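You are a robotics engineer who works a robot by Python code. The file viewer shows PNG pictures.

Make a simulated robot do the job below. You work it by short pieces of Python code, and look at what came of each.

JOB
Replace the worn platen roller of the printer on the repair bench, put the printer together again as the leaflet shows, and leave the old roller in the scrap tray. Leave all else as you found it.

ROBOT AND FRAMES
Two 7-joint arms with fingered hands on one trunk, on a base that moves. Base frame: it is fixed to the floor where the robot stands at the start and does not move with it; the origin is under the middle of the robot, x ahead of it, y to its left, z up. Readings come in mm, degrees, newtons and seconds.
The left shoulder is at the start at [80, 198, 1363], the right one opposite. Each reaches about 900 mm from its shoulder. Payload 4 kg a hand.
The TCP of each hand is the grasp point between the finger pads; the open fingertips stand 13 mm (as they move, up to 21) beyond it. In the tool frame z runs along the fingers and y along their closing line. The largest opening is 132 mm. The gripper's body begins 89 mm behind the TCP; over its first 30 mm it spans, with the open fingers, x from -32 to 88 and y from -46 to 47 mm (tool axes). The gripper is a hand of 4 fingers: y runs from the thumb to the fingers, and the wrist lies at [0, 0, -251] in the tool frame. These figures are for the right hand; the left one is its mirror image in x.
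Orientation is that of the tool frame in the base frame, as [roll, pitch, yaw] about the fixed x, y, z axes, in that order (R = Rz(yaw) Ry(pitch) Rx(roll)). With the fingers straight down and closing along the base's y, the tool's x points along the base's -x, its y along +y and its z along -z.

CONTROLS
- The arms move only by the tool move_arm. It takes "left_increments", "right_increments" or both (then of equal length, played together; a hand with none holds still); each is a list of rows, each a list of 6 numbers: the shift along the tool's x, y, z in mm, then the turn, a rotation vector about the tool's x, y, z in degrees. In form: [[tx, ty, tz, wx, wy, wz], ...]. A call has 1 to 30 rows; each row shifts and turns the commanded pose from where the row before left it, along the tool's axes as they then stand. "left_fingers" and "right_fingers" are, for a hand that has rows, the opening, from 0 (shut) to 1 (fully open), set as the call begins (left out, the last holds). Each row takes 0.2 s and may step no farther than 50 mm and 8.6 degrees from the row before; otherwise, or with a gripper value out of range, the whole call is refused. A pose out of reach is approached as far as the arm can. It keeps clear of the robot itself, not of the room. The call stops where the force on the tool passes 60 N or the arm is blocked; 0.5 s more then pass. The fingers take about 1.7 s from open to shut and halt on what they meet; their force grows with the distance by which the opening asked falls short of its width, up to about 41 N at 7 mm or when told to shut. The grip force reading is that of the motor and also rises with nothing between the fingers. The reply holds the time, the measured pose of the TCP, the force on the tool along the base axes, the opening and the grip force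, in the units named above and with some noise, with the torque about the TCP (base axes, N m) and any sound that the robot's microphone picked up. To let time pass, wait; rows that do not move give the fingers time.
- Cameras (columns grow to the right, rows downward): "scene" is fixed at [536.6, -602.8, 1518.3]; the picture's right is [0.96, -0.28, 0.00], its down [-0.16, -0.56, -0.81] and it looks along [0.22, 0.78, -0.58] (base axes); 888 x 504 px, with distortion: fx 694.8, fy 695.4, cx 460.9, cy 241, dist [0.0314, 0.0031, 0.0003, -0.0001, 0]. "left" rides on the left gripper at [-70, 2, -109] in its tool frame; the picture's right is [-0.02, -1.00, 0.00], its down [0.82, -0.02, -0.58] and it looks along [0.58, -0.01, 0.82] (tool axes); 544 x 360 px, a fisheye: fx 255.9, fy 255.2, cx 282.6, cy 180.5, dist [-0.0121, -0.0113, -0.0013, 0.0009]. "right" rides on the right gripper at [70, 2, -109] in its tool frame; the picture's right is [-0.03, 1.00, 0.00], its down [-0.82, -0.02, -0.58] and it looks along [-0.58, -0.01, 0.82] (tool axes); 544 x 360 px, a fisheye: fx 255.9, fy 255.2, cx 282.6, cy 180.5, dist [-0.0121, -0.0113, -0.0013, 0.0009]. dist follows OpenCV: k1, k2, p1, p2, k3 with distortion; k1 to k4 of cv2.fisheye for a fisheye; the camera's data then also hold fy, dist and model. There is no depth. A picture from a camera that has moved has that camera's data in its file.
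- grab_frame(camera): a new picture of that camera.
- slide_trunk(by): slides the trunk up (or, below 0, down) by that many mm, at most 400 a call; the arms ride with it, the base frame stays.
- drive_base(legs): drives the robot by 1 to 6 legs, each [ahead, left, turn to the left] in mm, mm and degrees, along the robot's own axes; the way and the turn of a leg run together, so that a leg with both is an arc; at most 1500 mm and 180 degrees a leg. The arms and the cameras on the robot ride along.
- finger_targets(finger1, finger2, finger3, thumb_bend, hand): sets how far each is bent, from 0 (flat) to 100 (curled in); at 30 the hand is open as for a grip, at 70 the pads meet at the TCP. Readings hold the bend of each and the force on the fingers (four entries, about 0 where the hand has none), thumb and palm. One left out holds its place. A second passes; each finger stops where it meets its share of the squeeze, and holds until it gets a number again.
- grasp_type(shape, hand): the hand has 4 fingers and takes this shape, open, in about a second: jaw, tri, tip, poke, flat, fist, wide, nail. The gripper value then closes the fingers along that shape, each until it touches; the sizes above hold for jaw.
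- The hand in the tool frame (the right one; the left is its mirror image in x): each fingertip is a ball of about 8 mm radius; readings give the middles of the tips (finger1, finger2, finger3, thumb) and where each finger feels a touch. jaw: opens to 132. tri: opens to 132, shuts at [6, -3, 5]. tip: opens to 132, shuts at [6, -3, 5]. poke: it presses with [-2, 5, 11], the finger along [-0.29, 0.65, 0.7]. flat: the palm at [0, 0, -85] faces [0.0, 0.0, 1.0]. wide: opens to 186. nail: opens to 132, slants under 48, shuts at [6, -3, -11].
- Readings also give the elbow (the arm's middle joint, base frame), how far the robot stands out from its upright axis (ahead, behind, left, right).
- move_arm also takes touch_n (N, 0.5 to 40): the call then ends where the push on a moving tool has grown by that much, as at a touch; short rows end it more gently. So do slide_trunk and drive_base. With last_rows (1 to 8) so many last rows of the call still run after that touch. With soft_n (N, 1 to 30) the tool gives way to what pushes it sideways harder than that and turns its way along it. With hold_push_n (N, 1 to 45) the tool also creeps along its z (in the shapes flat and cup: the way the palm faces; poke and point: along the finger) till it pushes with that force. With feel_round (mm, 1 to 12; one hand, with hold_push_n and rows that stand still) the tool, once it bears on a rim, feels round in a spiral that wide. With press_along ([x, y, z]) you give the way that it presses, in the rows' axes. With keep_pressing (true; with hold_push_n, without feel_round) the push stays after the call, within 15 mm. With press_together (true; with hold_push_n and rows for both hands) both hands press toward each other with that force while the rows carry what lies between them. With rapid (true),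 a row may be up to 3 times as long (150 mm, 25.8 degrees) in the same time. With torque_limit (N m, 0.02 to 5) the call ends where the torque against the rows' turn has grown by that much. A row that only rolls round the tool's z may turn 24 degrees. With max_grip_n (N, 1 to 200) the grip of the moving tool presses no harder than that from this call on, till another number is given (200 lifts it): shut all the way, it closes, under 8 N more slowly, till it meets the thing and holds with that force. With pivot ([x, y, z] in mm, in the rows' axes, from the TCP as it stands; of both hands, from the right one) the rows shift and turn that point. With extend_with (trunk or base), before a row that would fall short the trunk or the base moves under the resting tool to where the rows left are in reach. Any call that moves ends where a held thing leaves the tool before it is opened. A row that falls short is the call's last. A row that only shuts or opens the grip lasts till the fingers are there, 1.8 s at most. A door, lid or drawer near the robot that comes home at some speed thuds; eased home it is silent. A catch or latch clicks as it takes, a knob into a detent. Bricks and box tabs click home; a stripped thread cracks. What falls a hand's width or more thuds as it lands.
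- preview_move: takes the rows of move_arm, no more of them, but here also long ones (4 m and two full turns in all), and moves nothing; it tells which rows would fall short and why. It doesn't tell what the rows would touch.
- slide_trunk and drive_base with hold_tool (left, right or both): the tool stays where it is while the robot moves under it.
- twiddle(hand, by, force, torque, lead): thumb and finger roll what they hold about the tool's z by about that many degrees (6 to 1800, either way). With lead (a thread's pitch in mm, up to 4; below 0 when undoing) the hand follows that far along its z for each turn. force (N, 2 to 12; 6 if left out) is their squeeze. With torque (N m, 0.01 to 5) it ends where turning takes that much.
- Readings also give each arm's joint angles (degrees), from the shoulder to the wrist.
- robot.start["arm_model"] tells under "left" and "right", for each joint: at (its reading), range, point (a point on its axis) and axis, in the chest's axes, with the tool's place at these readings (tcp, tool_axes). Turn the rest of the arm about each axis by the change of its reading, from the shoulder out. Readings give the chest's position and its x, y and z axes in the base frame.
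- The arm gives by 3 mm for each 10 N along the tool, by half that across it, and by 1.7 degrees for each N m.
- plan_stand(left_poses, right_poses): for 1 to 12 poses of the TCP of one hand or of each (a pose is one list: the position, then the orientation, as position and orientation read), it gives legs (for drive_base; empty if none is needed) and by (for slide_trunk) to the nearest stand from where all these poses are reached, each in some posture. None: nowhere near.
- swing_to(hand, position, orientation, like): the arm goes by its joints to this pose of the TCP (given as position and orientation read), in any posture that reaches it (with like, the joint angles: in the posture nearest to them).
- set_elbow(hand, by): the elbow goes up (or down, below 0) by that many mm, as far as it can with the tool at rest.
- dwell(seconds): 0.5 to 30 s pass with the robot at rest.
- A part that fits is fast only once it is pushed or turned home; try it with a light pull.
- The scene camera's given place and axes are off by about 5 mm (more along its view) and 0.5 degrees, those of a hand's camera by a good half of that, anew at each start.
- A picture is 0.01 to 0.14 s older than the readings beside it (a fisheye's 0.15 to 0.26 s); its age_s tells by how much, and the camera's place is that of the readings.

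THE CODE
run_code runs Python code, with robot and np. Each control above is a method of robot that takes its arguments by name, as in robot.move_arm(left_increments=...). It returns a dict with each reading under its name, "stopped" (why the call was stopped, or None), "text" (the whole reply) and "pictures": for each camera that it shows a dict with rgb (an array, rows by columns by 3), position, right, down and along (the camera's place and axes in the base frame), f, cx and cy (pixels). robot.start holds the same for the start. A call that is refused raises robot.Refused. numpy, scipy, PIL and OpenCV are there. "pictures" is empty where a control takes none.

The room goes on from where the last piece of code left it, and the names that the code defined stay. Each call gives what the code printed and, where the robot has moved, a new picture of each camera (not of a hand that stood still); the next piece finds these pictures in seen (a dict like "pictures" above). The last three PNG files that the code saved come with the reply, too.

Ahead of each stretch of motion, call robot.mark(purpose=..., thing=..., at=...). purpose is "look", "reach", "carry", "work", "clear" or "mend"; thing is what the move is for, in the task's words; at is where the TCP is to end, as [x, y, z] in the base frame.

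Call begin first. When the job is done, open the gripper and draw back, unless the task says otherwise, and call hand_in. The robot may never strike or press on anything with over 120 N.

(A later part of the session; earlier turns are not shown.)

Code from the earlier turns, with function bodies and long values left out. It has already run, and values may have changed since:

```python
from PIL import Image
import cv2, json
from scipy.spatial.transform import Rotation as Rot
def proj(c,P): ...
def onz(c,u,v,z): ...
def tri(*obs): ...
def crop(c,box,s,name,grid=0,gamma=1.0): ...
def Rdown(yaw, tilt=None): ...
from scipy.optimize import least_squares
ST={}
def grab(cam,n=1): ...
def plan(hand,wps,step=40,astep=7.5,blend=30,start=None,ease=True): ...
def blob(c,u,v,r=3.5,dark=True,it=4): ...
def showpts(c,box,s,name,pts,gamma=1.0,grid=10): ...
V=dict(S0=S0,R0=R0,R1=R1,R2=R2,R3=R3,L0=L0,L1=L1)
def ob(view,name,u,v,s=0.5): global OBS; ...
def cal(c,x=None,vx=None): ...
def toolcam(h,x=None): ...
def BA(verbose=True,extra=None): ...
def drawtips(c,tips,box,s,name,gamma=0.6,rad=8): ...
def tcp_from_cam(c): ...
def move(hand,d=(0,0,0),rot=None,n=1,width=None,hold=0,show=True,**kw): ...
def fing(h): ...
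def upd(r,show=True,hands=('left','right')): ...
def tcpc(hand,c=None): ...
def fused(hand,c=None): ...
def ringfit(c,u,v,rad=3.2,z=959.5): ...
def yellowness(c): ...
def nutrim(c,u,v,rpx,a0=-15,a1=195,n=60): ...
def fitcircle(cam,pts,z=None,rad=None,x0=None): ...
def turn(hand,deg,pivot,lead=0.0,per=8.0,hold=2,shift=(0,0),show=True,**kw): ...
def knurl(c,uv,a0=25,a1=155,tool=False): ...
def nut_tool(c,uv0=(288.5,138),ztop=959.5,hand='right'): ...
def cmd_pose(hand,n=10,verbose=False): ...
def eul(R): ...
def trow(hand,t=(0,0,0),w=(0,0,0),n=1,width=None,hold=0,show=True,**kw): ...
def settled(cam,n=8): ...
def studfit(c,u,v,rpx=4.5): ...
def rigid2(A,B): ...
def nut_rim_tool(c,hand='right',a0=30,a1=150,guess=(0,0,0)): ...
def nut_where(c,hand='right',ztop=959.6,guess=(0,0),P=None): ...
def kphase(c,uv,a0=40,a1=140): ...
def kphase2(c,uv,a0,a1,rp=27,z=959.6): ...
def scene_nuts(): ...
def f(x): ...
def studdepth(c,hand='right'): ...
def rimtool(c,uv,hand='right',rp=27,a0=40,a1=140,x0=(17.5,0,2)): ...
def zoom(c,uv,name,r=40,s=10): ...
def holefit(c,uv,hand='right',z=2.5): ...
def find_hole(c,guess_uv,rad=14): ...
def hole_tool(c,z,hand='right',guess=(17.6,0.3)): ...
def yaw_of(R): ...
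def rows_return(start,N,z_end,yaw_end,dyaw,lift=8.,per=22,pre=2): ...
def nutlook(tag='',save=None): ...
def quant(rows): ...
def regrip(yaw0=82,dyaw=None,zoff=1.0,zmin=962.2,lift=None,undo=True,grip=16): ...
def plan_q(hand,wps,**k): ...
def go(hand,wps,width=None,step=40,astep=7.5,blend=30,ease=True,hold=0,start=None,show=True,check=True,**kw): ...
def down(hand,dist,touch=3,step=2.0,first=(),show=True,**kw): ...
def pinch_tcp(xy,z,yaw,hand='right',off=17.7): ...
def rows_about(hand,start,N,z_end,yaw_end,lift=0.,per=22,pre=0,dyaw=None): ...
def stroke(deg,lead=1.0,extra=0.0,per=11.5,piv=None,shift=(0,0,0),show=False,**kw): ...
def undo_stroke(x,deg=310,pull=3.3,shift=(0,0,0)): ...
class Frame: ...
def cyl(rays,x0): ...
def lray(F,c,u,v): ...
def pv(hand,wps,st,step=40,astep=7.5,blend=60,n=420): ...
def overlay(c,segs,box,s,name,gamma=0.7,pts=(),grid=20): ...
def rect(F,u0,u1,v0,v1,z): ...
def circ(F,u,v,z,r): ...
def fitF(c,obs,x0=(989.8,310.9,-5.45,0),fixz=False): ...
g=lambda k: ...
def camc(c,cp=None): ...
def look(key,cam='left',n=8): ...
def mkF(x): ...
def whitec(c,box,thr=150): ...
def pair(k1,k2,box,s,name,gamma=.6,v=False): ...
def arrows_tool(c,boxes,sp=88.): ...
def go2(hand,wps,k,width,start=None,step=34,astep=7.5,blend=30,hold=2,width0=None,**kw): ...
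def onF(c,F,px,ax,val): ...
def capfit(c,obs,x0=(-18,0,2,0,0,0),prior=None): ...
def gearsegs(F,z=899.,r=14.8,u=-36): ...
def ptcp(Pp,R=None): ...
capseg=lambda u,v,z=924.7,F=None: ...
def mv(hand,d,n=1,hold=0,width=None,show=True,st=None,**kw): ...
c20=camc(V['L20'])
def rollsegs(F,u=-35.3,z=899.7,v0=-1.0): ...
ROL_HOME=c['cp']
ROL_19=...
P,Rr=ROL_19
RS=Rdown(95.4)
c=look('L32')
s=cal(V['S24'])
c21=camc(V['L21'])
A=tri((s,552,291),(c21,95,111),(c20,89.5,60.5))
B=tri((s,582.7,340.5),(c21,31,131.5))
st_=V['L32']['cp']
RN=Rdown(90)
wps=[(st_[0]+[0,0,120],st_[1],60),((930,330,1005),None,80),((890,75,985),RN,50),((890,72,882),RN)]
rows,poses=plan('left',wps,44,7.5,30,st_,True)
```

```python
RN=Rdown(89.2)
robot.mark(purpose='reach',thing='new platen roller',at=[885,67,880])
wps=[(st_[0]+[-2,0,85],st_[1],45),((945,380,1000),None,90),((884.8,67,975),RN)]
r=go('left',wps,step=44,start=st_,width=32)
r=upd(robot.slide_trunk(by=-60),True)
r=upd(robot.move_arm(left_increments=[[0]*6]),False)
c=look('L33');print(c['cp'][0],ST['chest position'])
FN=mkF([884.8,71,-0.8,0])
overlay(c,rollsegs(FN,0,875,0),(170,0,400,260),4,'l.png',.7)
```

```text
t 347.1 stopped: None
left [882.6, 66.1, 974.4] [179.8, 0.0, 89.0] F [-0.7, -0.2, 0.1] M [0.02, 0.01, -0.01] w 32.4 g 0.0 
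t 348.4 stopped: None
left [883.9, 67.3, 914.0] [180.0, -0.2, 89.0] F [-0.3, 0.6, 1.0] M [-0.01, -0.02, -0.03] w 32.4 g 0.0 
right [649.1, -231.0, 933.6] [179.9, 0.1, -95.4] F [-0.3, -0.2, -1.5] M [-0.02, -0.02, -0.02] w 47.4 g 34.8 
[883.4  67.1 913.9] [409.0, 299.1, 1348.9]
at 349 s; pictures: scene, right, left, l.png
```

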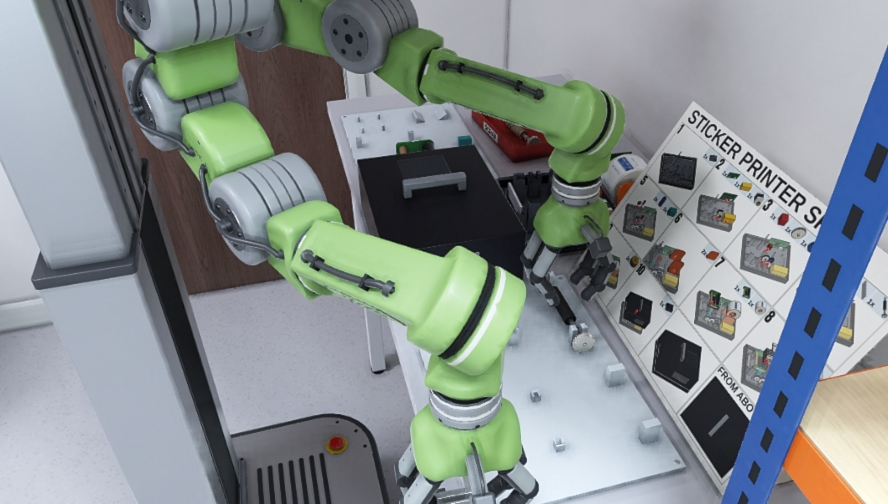

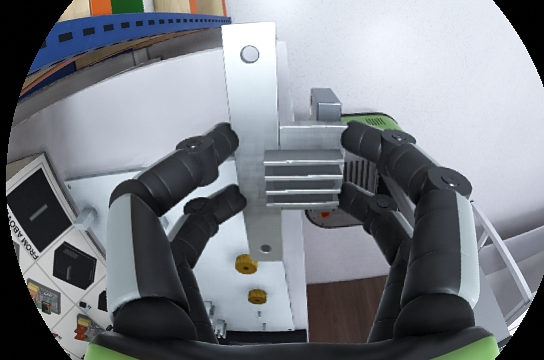

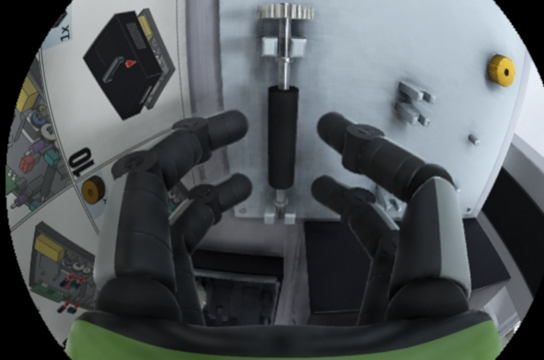

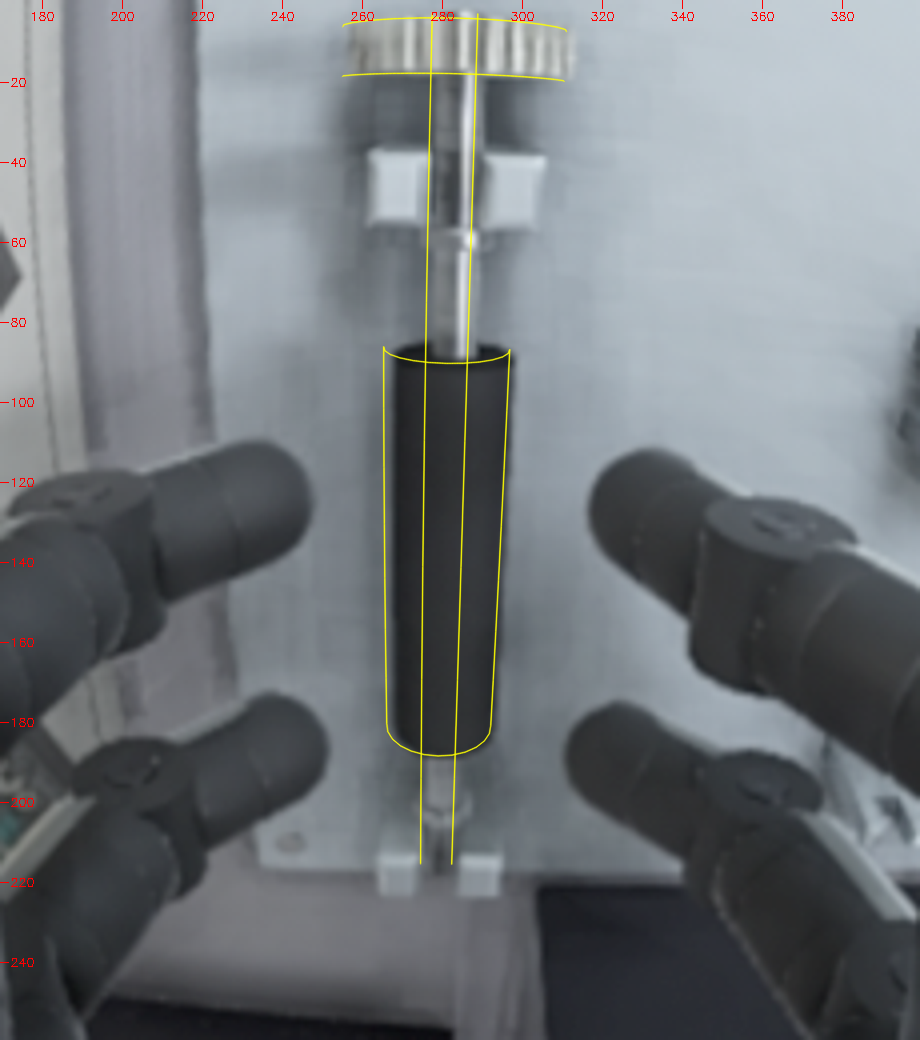

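```python
FN=mkF([883.7,71,-0.9,0])
r=go('left',[(np.array([883.7,67.1,879.6]),V['L33']['cp'][1])],step=11,start=V['L33']['cp'],hold=2)
c=look('L34');print(c['cp'][0],ST['left_finger forces'])
pair('L28','L34',(190,0,380,270),4,'l.png',.6)
```

```text
t 350.4 stopped: None
left [883.9, 65.5, 879.0] [180.0, -0.1, 89.1] F [0.3, -0.1, -0.8] M [0.02, -0.01, 0.01] w 32.4 g 0.0 [0.07, 0.02, 0.44]
[883.9  67.1 879.7] [0.0, 0.1, 0.0, 0.0, 0.0, 0.0]
at 350 s; pictures: scene, left, l.png
```

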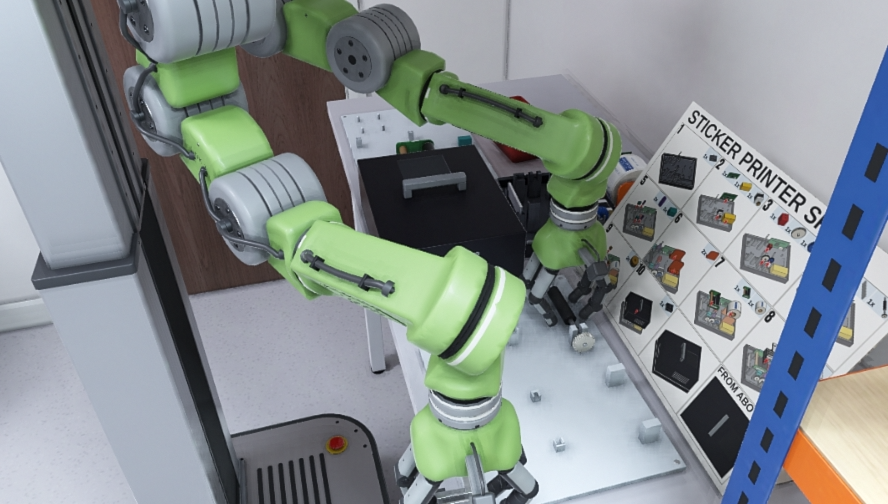

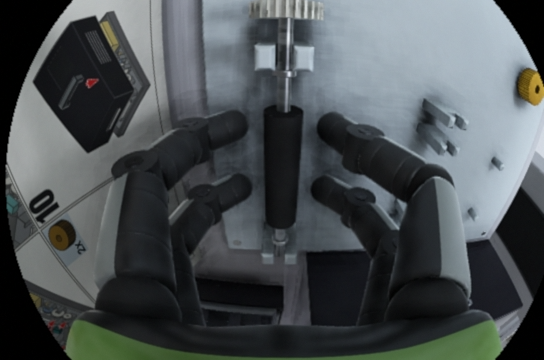

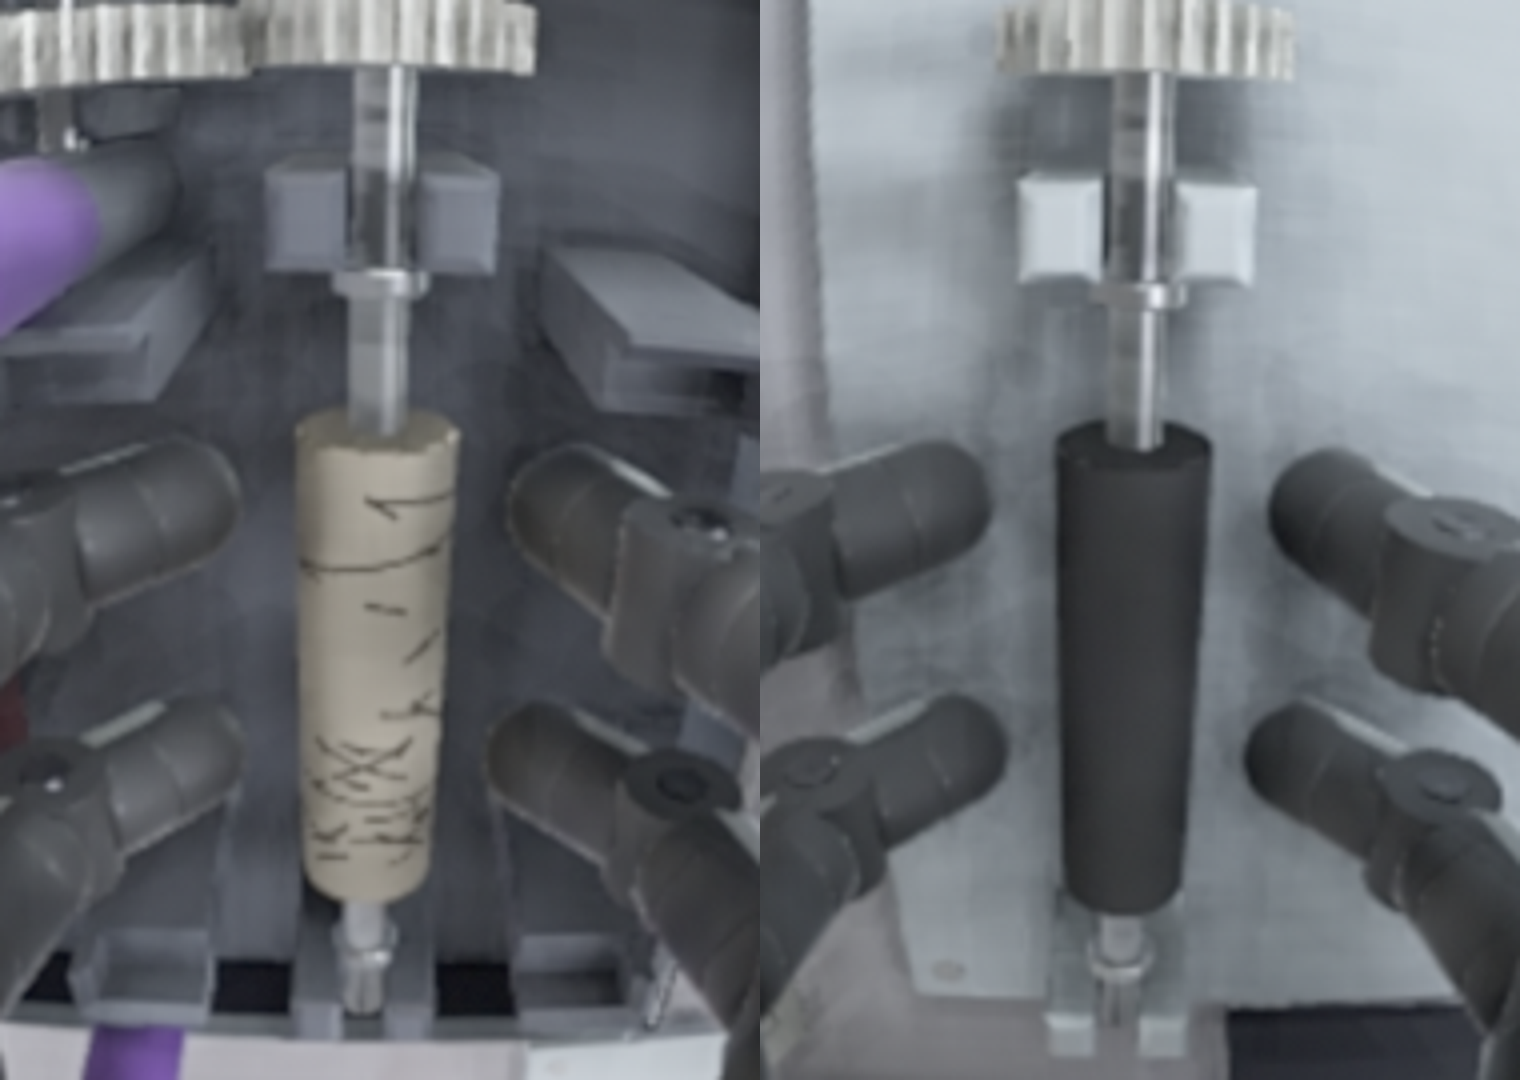

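```python
r=upd(robot.move_arm(left_increments=[[0]*6]*6,left_fingers=0.0,max_grip_n=16),True,('left',))
print(ST['left_fingertips'],ST['left_finger forces'],ST.get('left_touch'))
ok=min(np.array(ST['left_finger forces'])[[0,1,2,4]])>8 and np.linalg.norm(ST['left_mean force'])<4
if ok:
    robot.mark(purpose='carry',thing='new platen roller',at=ROL_HOME[0].round().tolist())
    r=upd(robot.move_arm(left_increments=[[0,0,-d,0,0,0] for d in(2,3,4.5,4.5,4.5,4.5)],touch_n=8),True,('left',))
    if not r['stopped']:
        r=upd(robot.slide_trunk(by=75),True)
    c=look('L35');print(c['cp'][0],ST['chest position'],ST['left_finger forces'])
    pair('L30','L35',(190,0,380,270),4,'l.png',.6)
```

```text
t 352.4 stopped: None
left [884.0, 65.6, 878.7] [180.0, -0.2, 89.1] F [-0.9, -0.2, 0.2] M [0.03, 0.01, -0.01] w 15.3 g 16.0 [0.15, 0.03, 0.21]
[[-18.3, 12.9, 4.3], [18.3, 12.7, 4.1], [16.9, -13.7, 3.5], [-17.9, -14.5, 4.9]] [12.8, 13.2, 13.2, 0.0, 12.5, 0.0] [[-18.2, 7.3, 1.2], [18.2, 7.9, 1.8], [18.3, -8.7, 2.0], [-18.2, -9.3, 2.1]]
t 354.0 stopped: None
left [883.1, 67.3, 902.2] [180.0, -0.1, 89.1] F [-0.6, -0.1, -0.6] M [-0.04, -0.01, -0.03] w 14.6 g 16.5 
t 355.5 stopped: None
left [884.0, 66.4, 977.4] [180.0, -0.2, 89.1] F [0.3, -0.5, -0.5] M [0.04, -0.01, 0.06] w 14.6 g 16.4 
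right [650.9, -231.4, 1006.9] [179.8, 0.1, -95.4] F [0.8, 0.4, -1.2] M [-0.03, 0.0, 0.03] w 47.4 g 35.1 
[883.2  66.7 978.1] [409.3, 299.9, 1404.3] [12.6, 13.1, 13.1, 0.0, 12.5, 0.1]
at 355 s; pictures: scene, right, left, l.png
```

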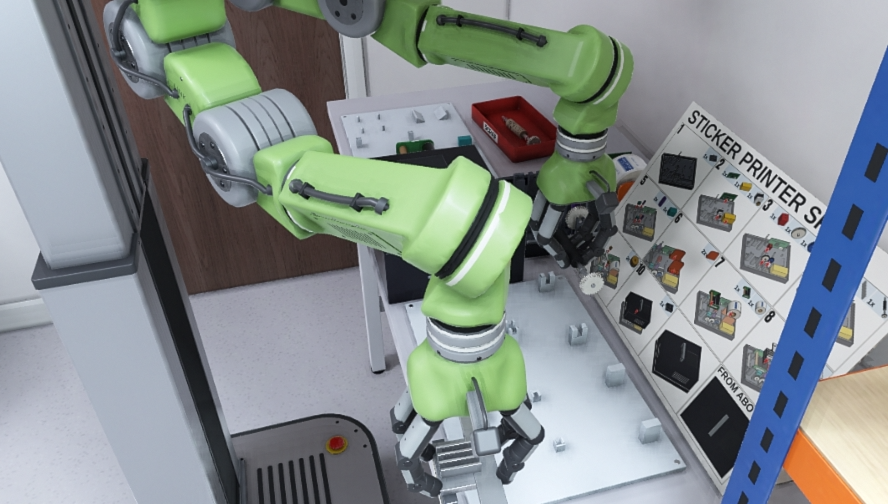

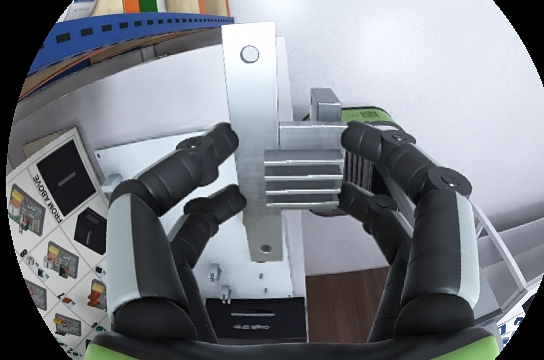

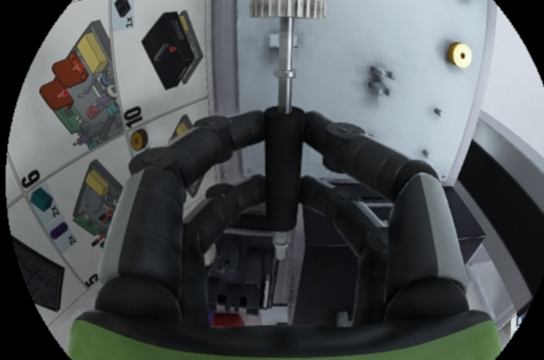

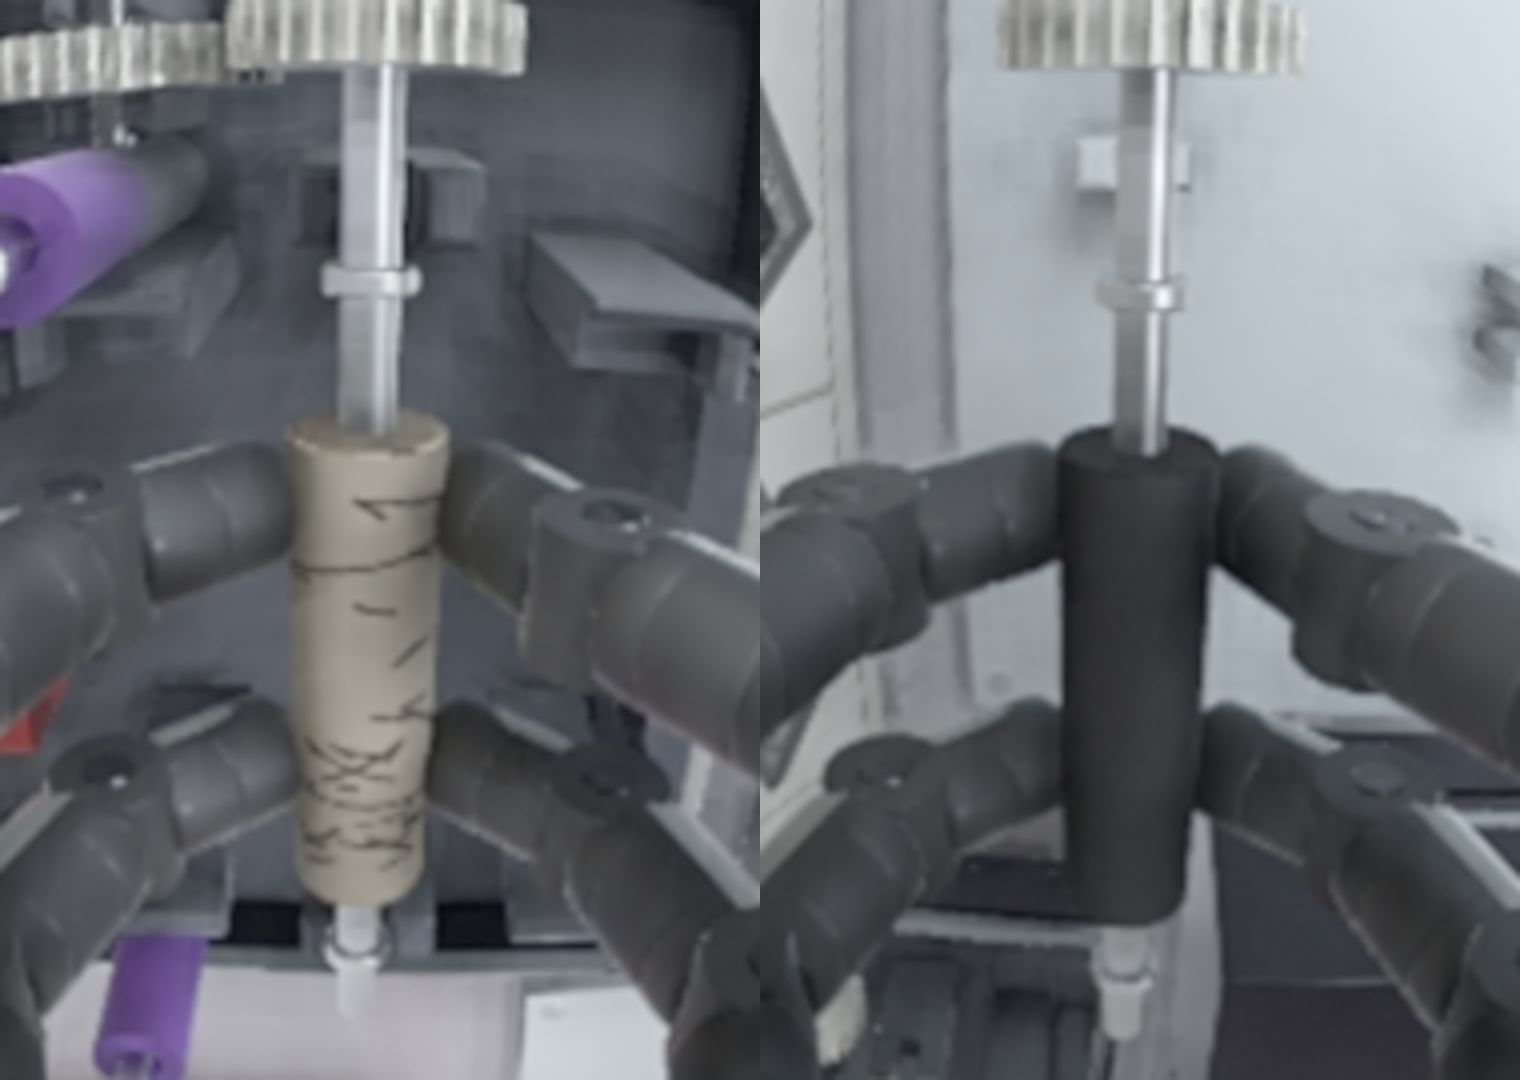

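```python
def rolfit(o):
    tc=toolcam('left')
    def f(x):
        P=x[:3];a=np.array([1,np.radians(x[3]),np.radians(x[4])]);a/=np.linalg.norm(a);ey=np.array([0,1,0.]);ez=np.array([0,0,1.])
        e=[]
        e+=list(proj(tc,P+a*-50.3)[0]-o['c1']);e+=list(proj(tc,P+a*50.3)[0]-o['c2'])
        e+=[proj(tc,P+a*-76+ey*14.8)[0][0]-o['gl'],proj(tc,P+a*-76-ey*14.8)[0][0]-o['gr'],proj(tc,P+a*-72.7-ez*14.8)[0][1]-o['gi']]
        e+=[proj(tc,P+a*-33-ez*9)[0][1]-o['r1'],proj(tc,P+a*33-ez*9)[0][1]-o['r2']]
        return np.r_[e,x[4]*1.5]
    s_=least_squares(f,[4,0,5,0,0]);return s_.x,s_.fun
h=0.5
old=dict(c1=(283-h,70.3-h),c2=(279.5-h,237-h),gl=246.75-h,gr=321.5-h,gi=16.5-h,r1=113-h,r2=226.3-h)
new=dict(c1=(285.3-h,74-h),c2=(280.5-h,242-h),gl=249.75-h,gr=326.3-h,gi=17.5-h,r1=118-h,r2=231.5-h)
xo,ro=rolfit(old);xn,rn=rolfit(new);print(xo.round(2),ro.round(1));print(xn.round(2),rn.round(1));print((xn-xo).round(2))
crop(V['L30'],(245,0,330,130),8,'l.png',grid=10,gamma=.7);crop(V['L35'],(245,0,330,130),8,'l2.png',grid=10,gamma=.7)
```

```text
[ 4.3  0.8  3.6 -0.2  0.3] [-0.1 -1.2  0.  -0.8  0.6 -0.4  0.4  0.5  1.   0.4]
[ 5.  -0.1 -0.1  0.2  0.4] [ 0.6 -1.7 -0.2 -0.9 -0.1 -0.4  1.   0.3  1.3  0.5]
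[ 0.7 -0.9 -3.6  0.4  0.1]
at 355 s; pictures: l.png, l2.png
```

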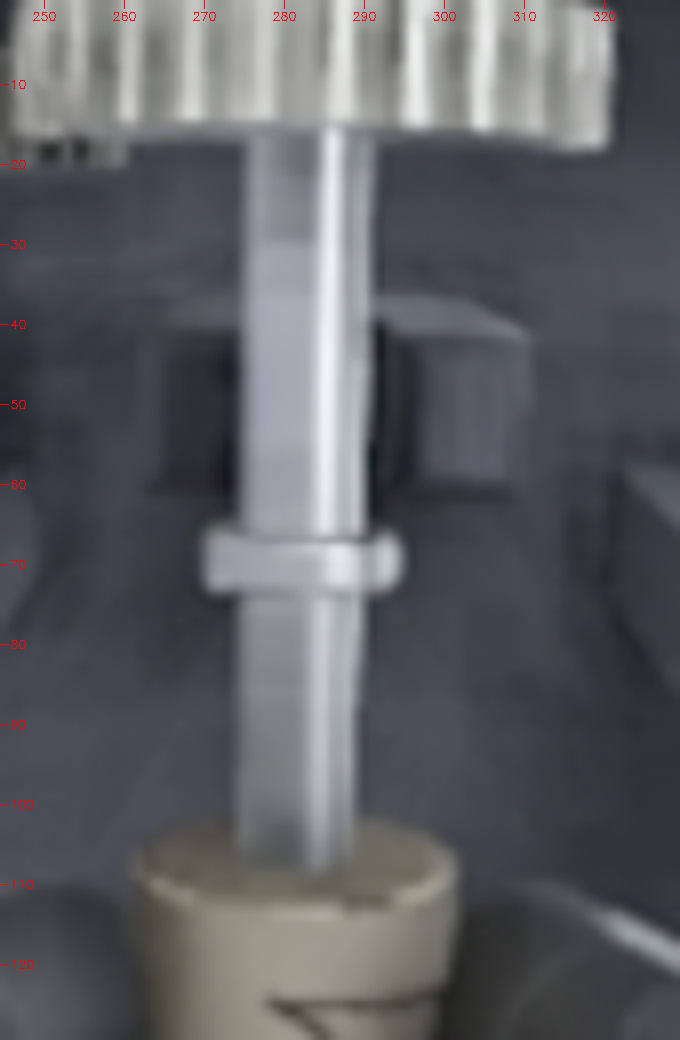

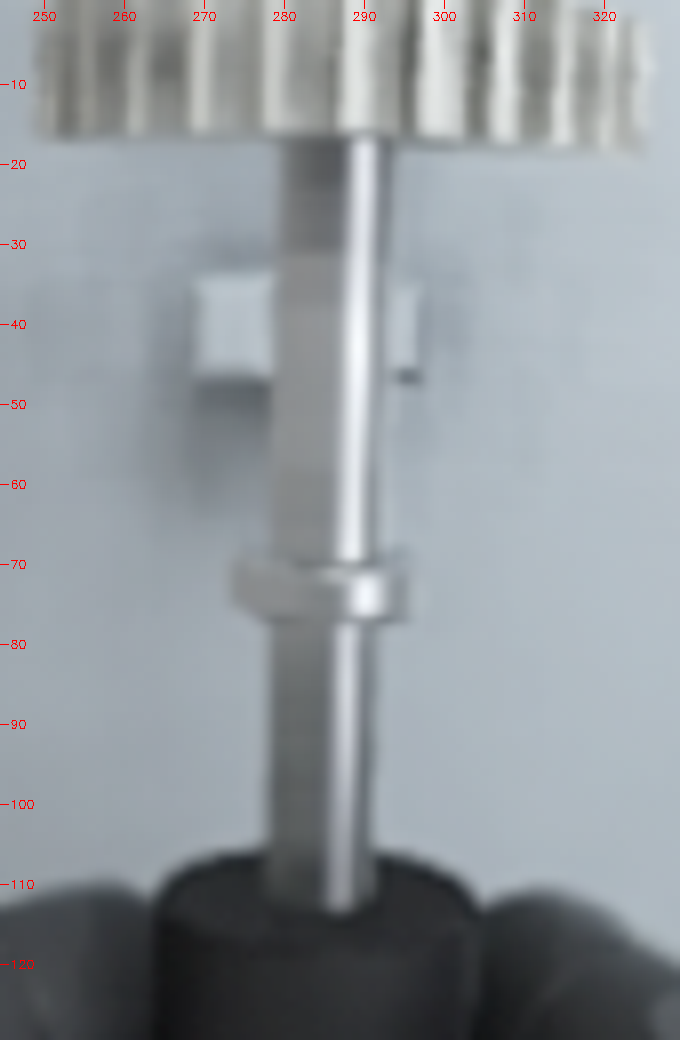

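```python
P,Rr=ROL_HOME
RNH=Rr@Rot.from_euler('z',-0.4,degrees=True).as_matrix()
PNH=P+Rr@np.array([-0.7,0.9,3.6]);print(PNH,yaw_of(RNH))
wps=[((945,270,985),RNH,50),(PNH+[0,0,50],RNH,25),(PNH+[0,0,20],RNH)]
rows,poses=plan('left',wps,36,7.5,30,V['L35']['cp'],True);print([p[0].round().tolist() for p in poses])
r=go('left',wps,step=36,start=V['L35']['cp'],hold=3)
c=look('L36');V['S25']=grab('scene',12);print(c['cp'][0],ST['chest position'])
pair('L30','L36',(170,0,400,280),3.4,'l.png',.5)
pair('S23','S25',(520,160,600,240),9,'s.png',.6)
```

```text
[955.8 310.5 900.6] 85.02173327621
[[887.0, 79.0, 979.0], [894.0, 104.0, 979.0], [904.0, 134.0, 980.0], [913.0, 165.0, 981.0], [922.0, 196.0, 982.0], [932.0, 226.0, 983.0], [941.0, 257.0, 981.0], [949.0, 286.0, 971.0], [955.0, 306.0, 947.0], [956.0, 310.0, 929.0], [956.0, 311.0, 921.0]]
t 358.3 stopped: None
left [957.3, 310.7, 919.8] [179.9, -0.1, 85.1] F [-0.7, -0.3, -1.5] M [0.03, 0.0, -0.03] w 15.2 g 15.8 [0.04, 0.13, -0.64]
[955.7 310.5 920.6] [410.0, 300.5, 1401.3]
at 358 s; pictures: scene, left, l.png, s.png
```

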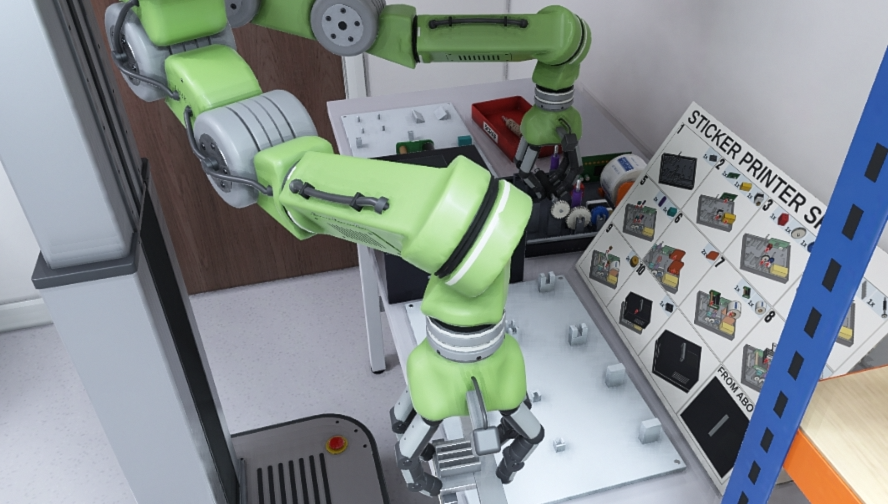

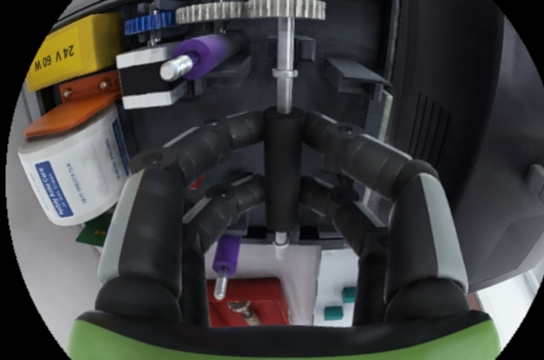

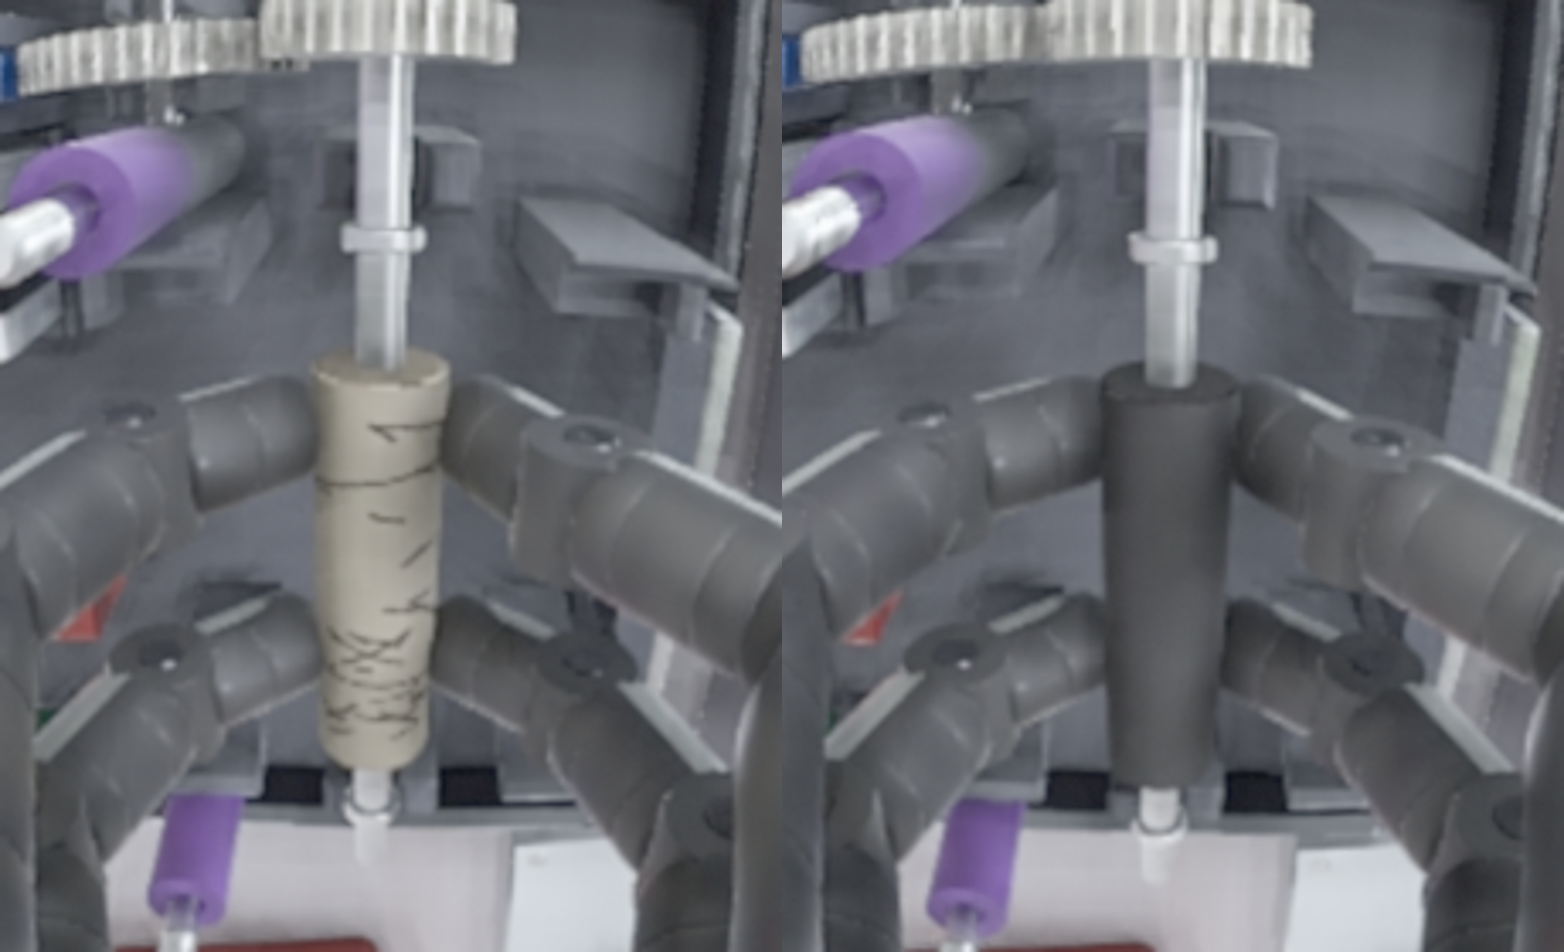

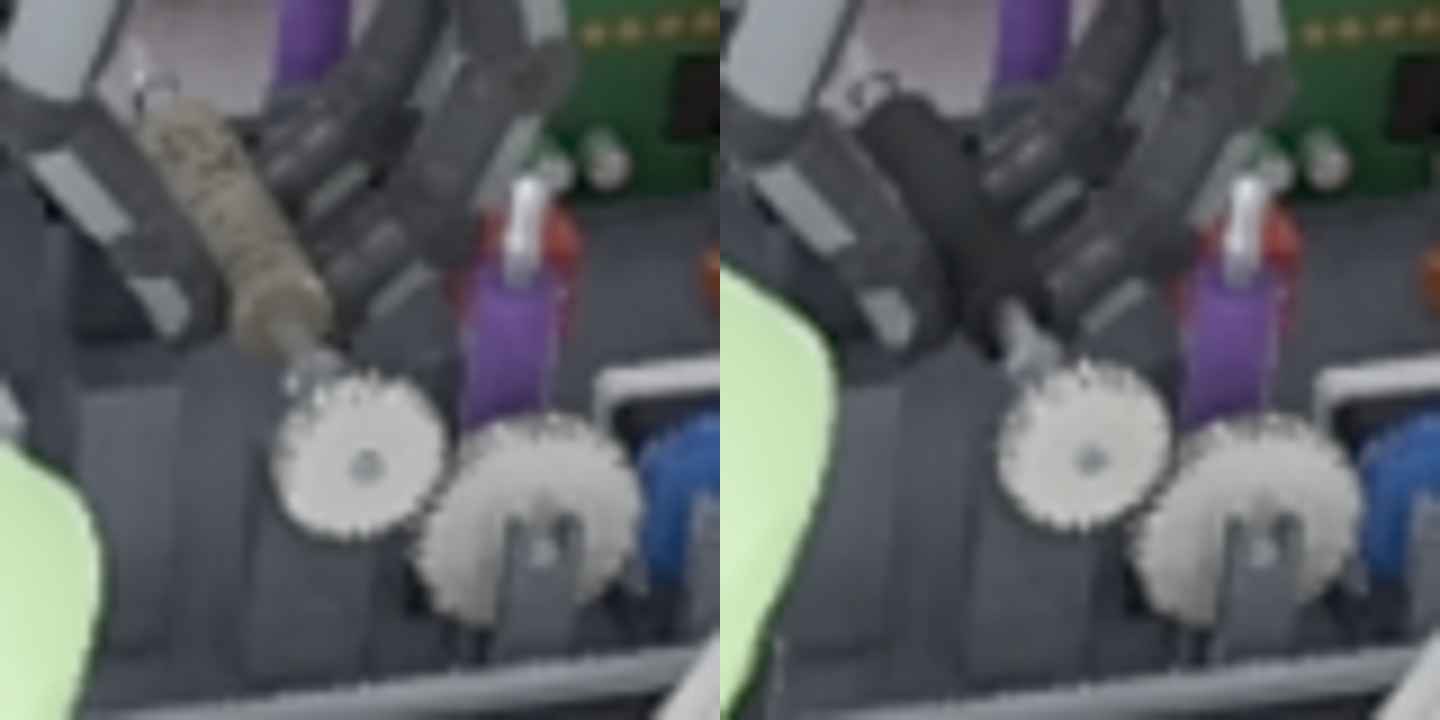

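```python
def stretch(c,box,s_,lo,hi,grid=10):
    x0,y0,x1,y1=box;f=c['f32'][y0:y1,x0:x1];a=np.clip((f-lo)/(hi-lo),0,1)**0.8
    a=np.array(Image.fromarray((a*255).astype(np.uint8)).resize((int((x1-x0)*s_),int((y1-y0)*s_)),Image.BICUBIC))
    for x in range((x0//grid+1)*grid,x1,grid):
        X=int((x-x0+.5)*s_); cv2.line(a,(X,0),(X,8),(255,0,0),1); cv2.putText(a,str(x),(X-12,20),0,0.4,(255,0,0),1)
    for y in range((y0//grid+1)*grid,y1,grid):
        Y=int((y-y0+.5)*s_); cv2.line(a,(0,Y),(8,Y),(255,0,0),1); cv2.putText(a,str(y),(10,Y+4),0,0.4,(255,0,0),1)
    return a
A=np.hstack([stretch(V[k],(245,25,330,85),9,10,110) for k in('L29','L36')]);B=np.hstack([stretch(V[k],(245,210,330,270),9,10,130) for k in('L29','L36')])
Image.fromarray(np.vstack([A,B])).save('l.png')
print(proj(toolcam('left'),[[-70,3,5],[-53,0,0],[-53,0,9],[63,0,0],[63,0,9],[63,0,30]]))
```

```text
[[278.7  13.9]
 [285.1  53.6]
 [284.9  51.3]
 [279.7 248.7]
 [279.9 238.4]
 [280.1 217. ]]
at 358 s; pictures: l.png
```

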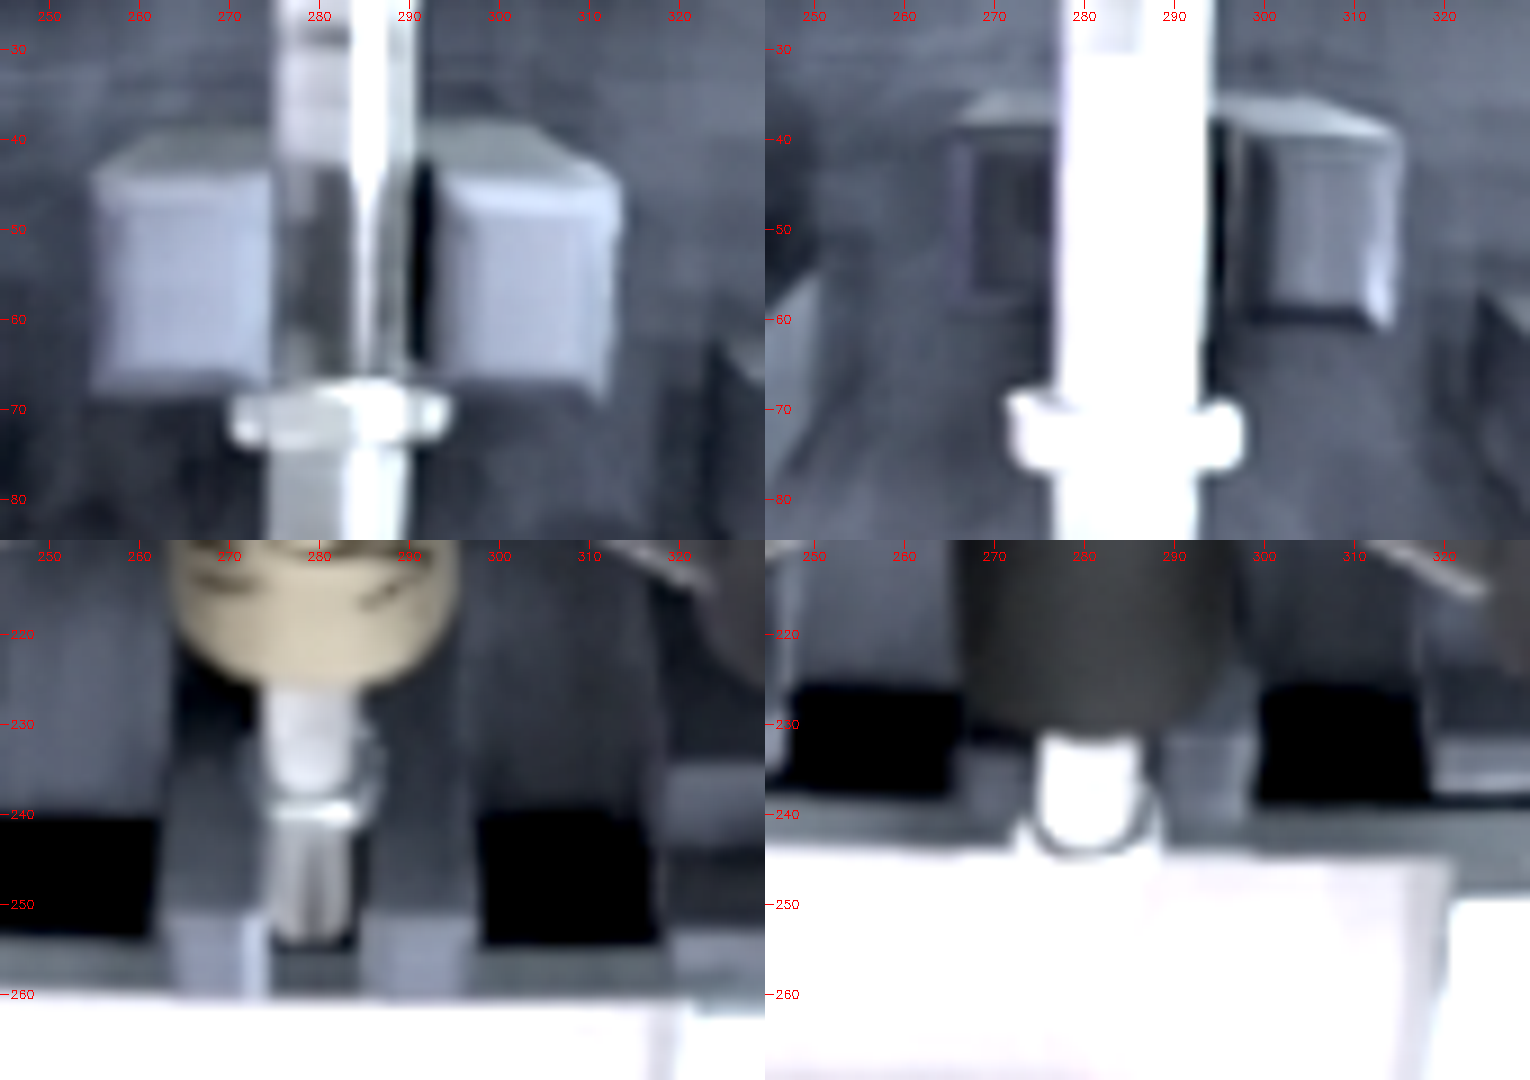

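```python
tc=toolcam('left')
def fork(px_l,px_r,row_o,row_i,W):
    zs=np.arange(-15,25,.1);rm=(row_o+row_i)/2
    w=[np.linalg.norm(onz(tc,px_l,rm,z)-onz(tc,px_r,rm,z)) for z in zs];z=zs[np.argmin(abs(np.array(w)-W))]
    pm=(px_l+px_r)/2
    return round(z,1),onz(tc,pm,rm,z).round(1),onz(tc,pm,row_o,z)[0].round(1),onz(tc,pm,row_i,z)[0].round(1)
for W in (22,22.5):
    print(W,'L29',fork(254.8,313,43.8,68.3,W),'L36',fork(265.3,315.3,38.7,60.3,W))
print('collar old',[onz(tc,283,r_,xo[2]-4)[0].round(1) for r_ in(66.5,73.7)],'new',[onz(tc,285,r_,xn[2]-4)[0].round(1) for r_ in(69.7,77)])
for z in(-8,-6):
    print('far fork L29',onz(tc,280,251,z).round(1),onz(tc,280,260.3,z).round(1),'L36',onz(tc,282,231.5,z+16.5).round(1),onz(tc,282,240.5,z+16.5).round(1))
```

```text
22 L29 (np.float64(-6.6), array([-52.7,   0.5,  -6.6]), np.float64(-57.6), np.float64(-47.8)) L36 (np.float64(10.5), array([-53.8,  -2.4,  10.5]), np.float64(-58.8), np.float64(-48.7))
22.5 L29 (np.float64(-4.3), array([-52.5,   0.5,  -4.3]), np.float64(-57.5), np.float64(-47.4)) L36 (np.float64(13.1), array([-53.5,  -2.4,  13.1]), np.float64(-58.7), np.float64(-48.4))
collar old [np.float64(-47.5), np.float64(-44.4)] new [np.float64(-46.8), np.float64(-43.8)]
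far fork L29 [55.5 -0.1 -8. ] [65.  -0.3 -8. ] L36 [55.7 -1.3  8.5] [64.5 -1.5  8.5]
far fork L29 [58.  -0.1 -6. ] [67.6 -0.3 -6. ] L36 [57.8 -1.3 10.5] [66.8 -1.5 10.5]
at 358 s; pictures: none, as the robot has not moved
```

```python
r=upd(robot.move_arm(left_increments=[[-0.3,-1.0,2,0,0,0.2],[-0.2,-0.8,2,0,0,0.2]]+[[0]*6]*2),True,('left',))
c=look('L37')
A=np.hstack([stretch(V[k],(245,25,330,85),9,10,110) for k in('L36','L37')]);B=np.hstack([stretch(V[k],(245,210,330,270),9,10,130) for k in('L36','L37')])
Image.fromarray(np.vstack([A,B])).save('l.png')
```

```text
t 359.2 stopped: None
left [954.2, 310.1, 917.2] [179.9, -0.1, 84.5] F [0.1, 0.9, -0.8] M [0.02, 0.0, 0.01] w 15.2 g 16.1 [-0.22, 0.63, -0.94]
at 359 s; pictures: scene, left, l.png
```

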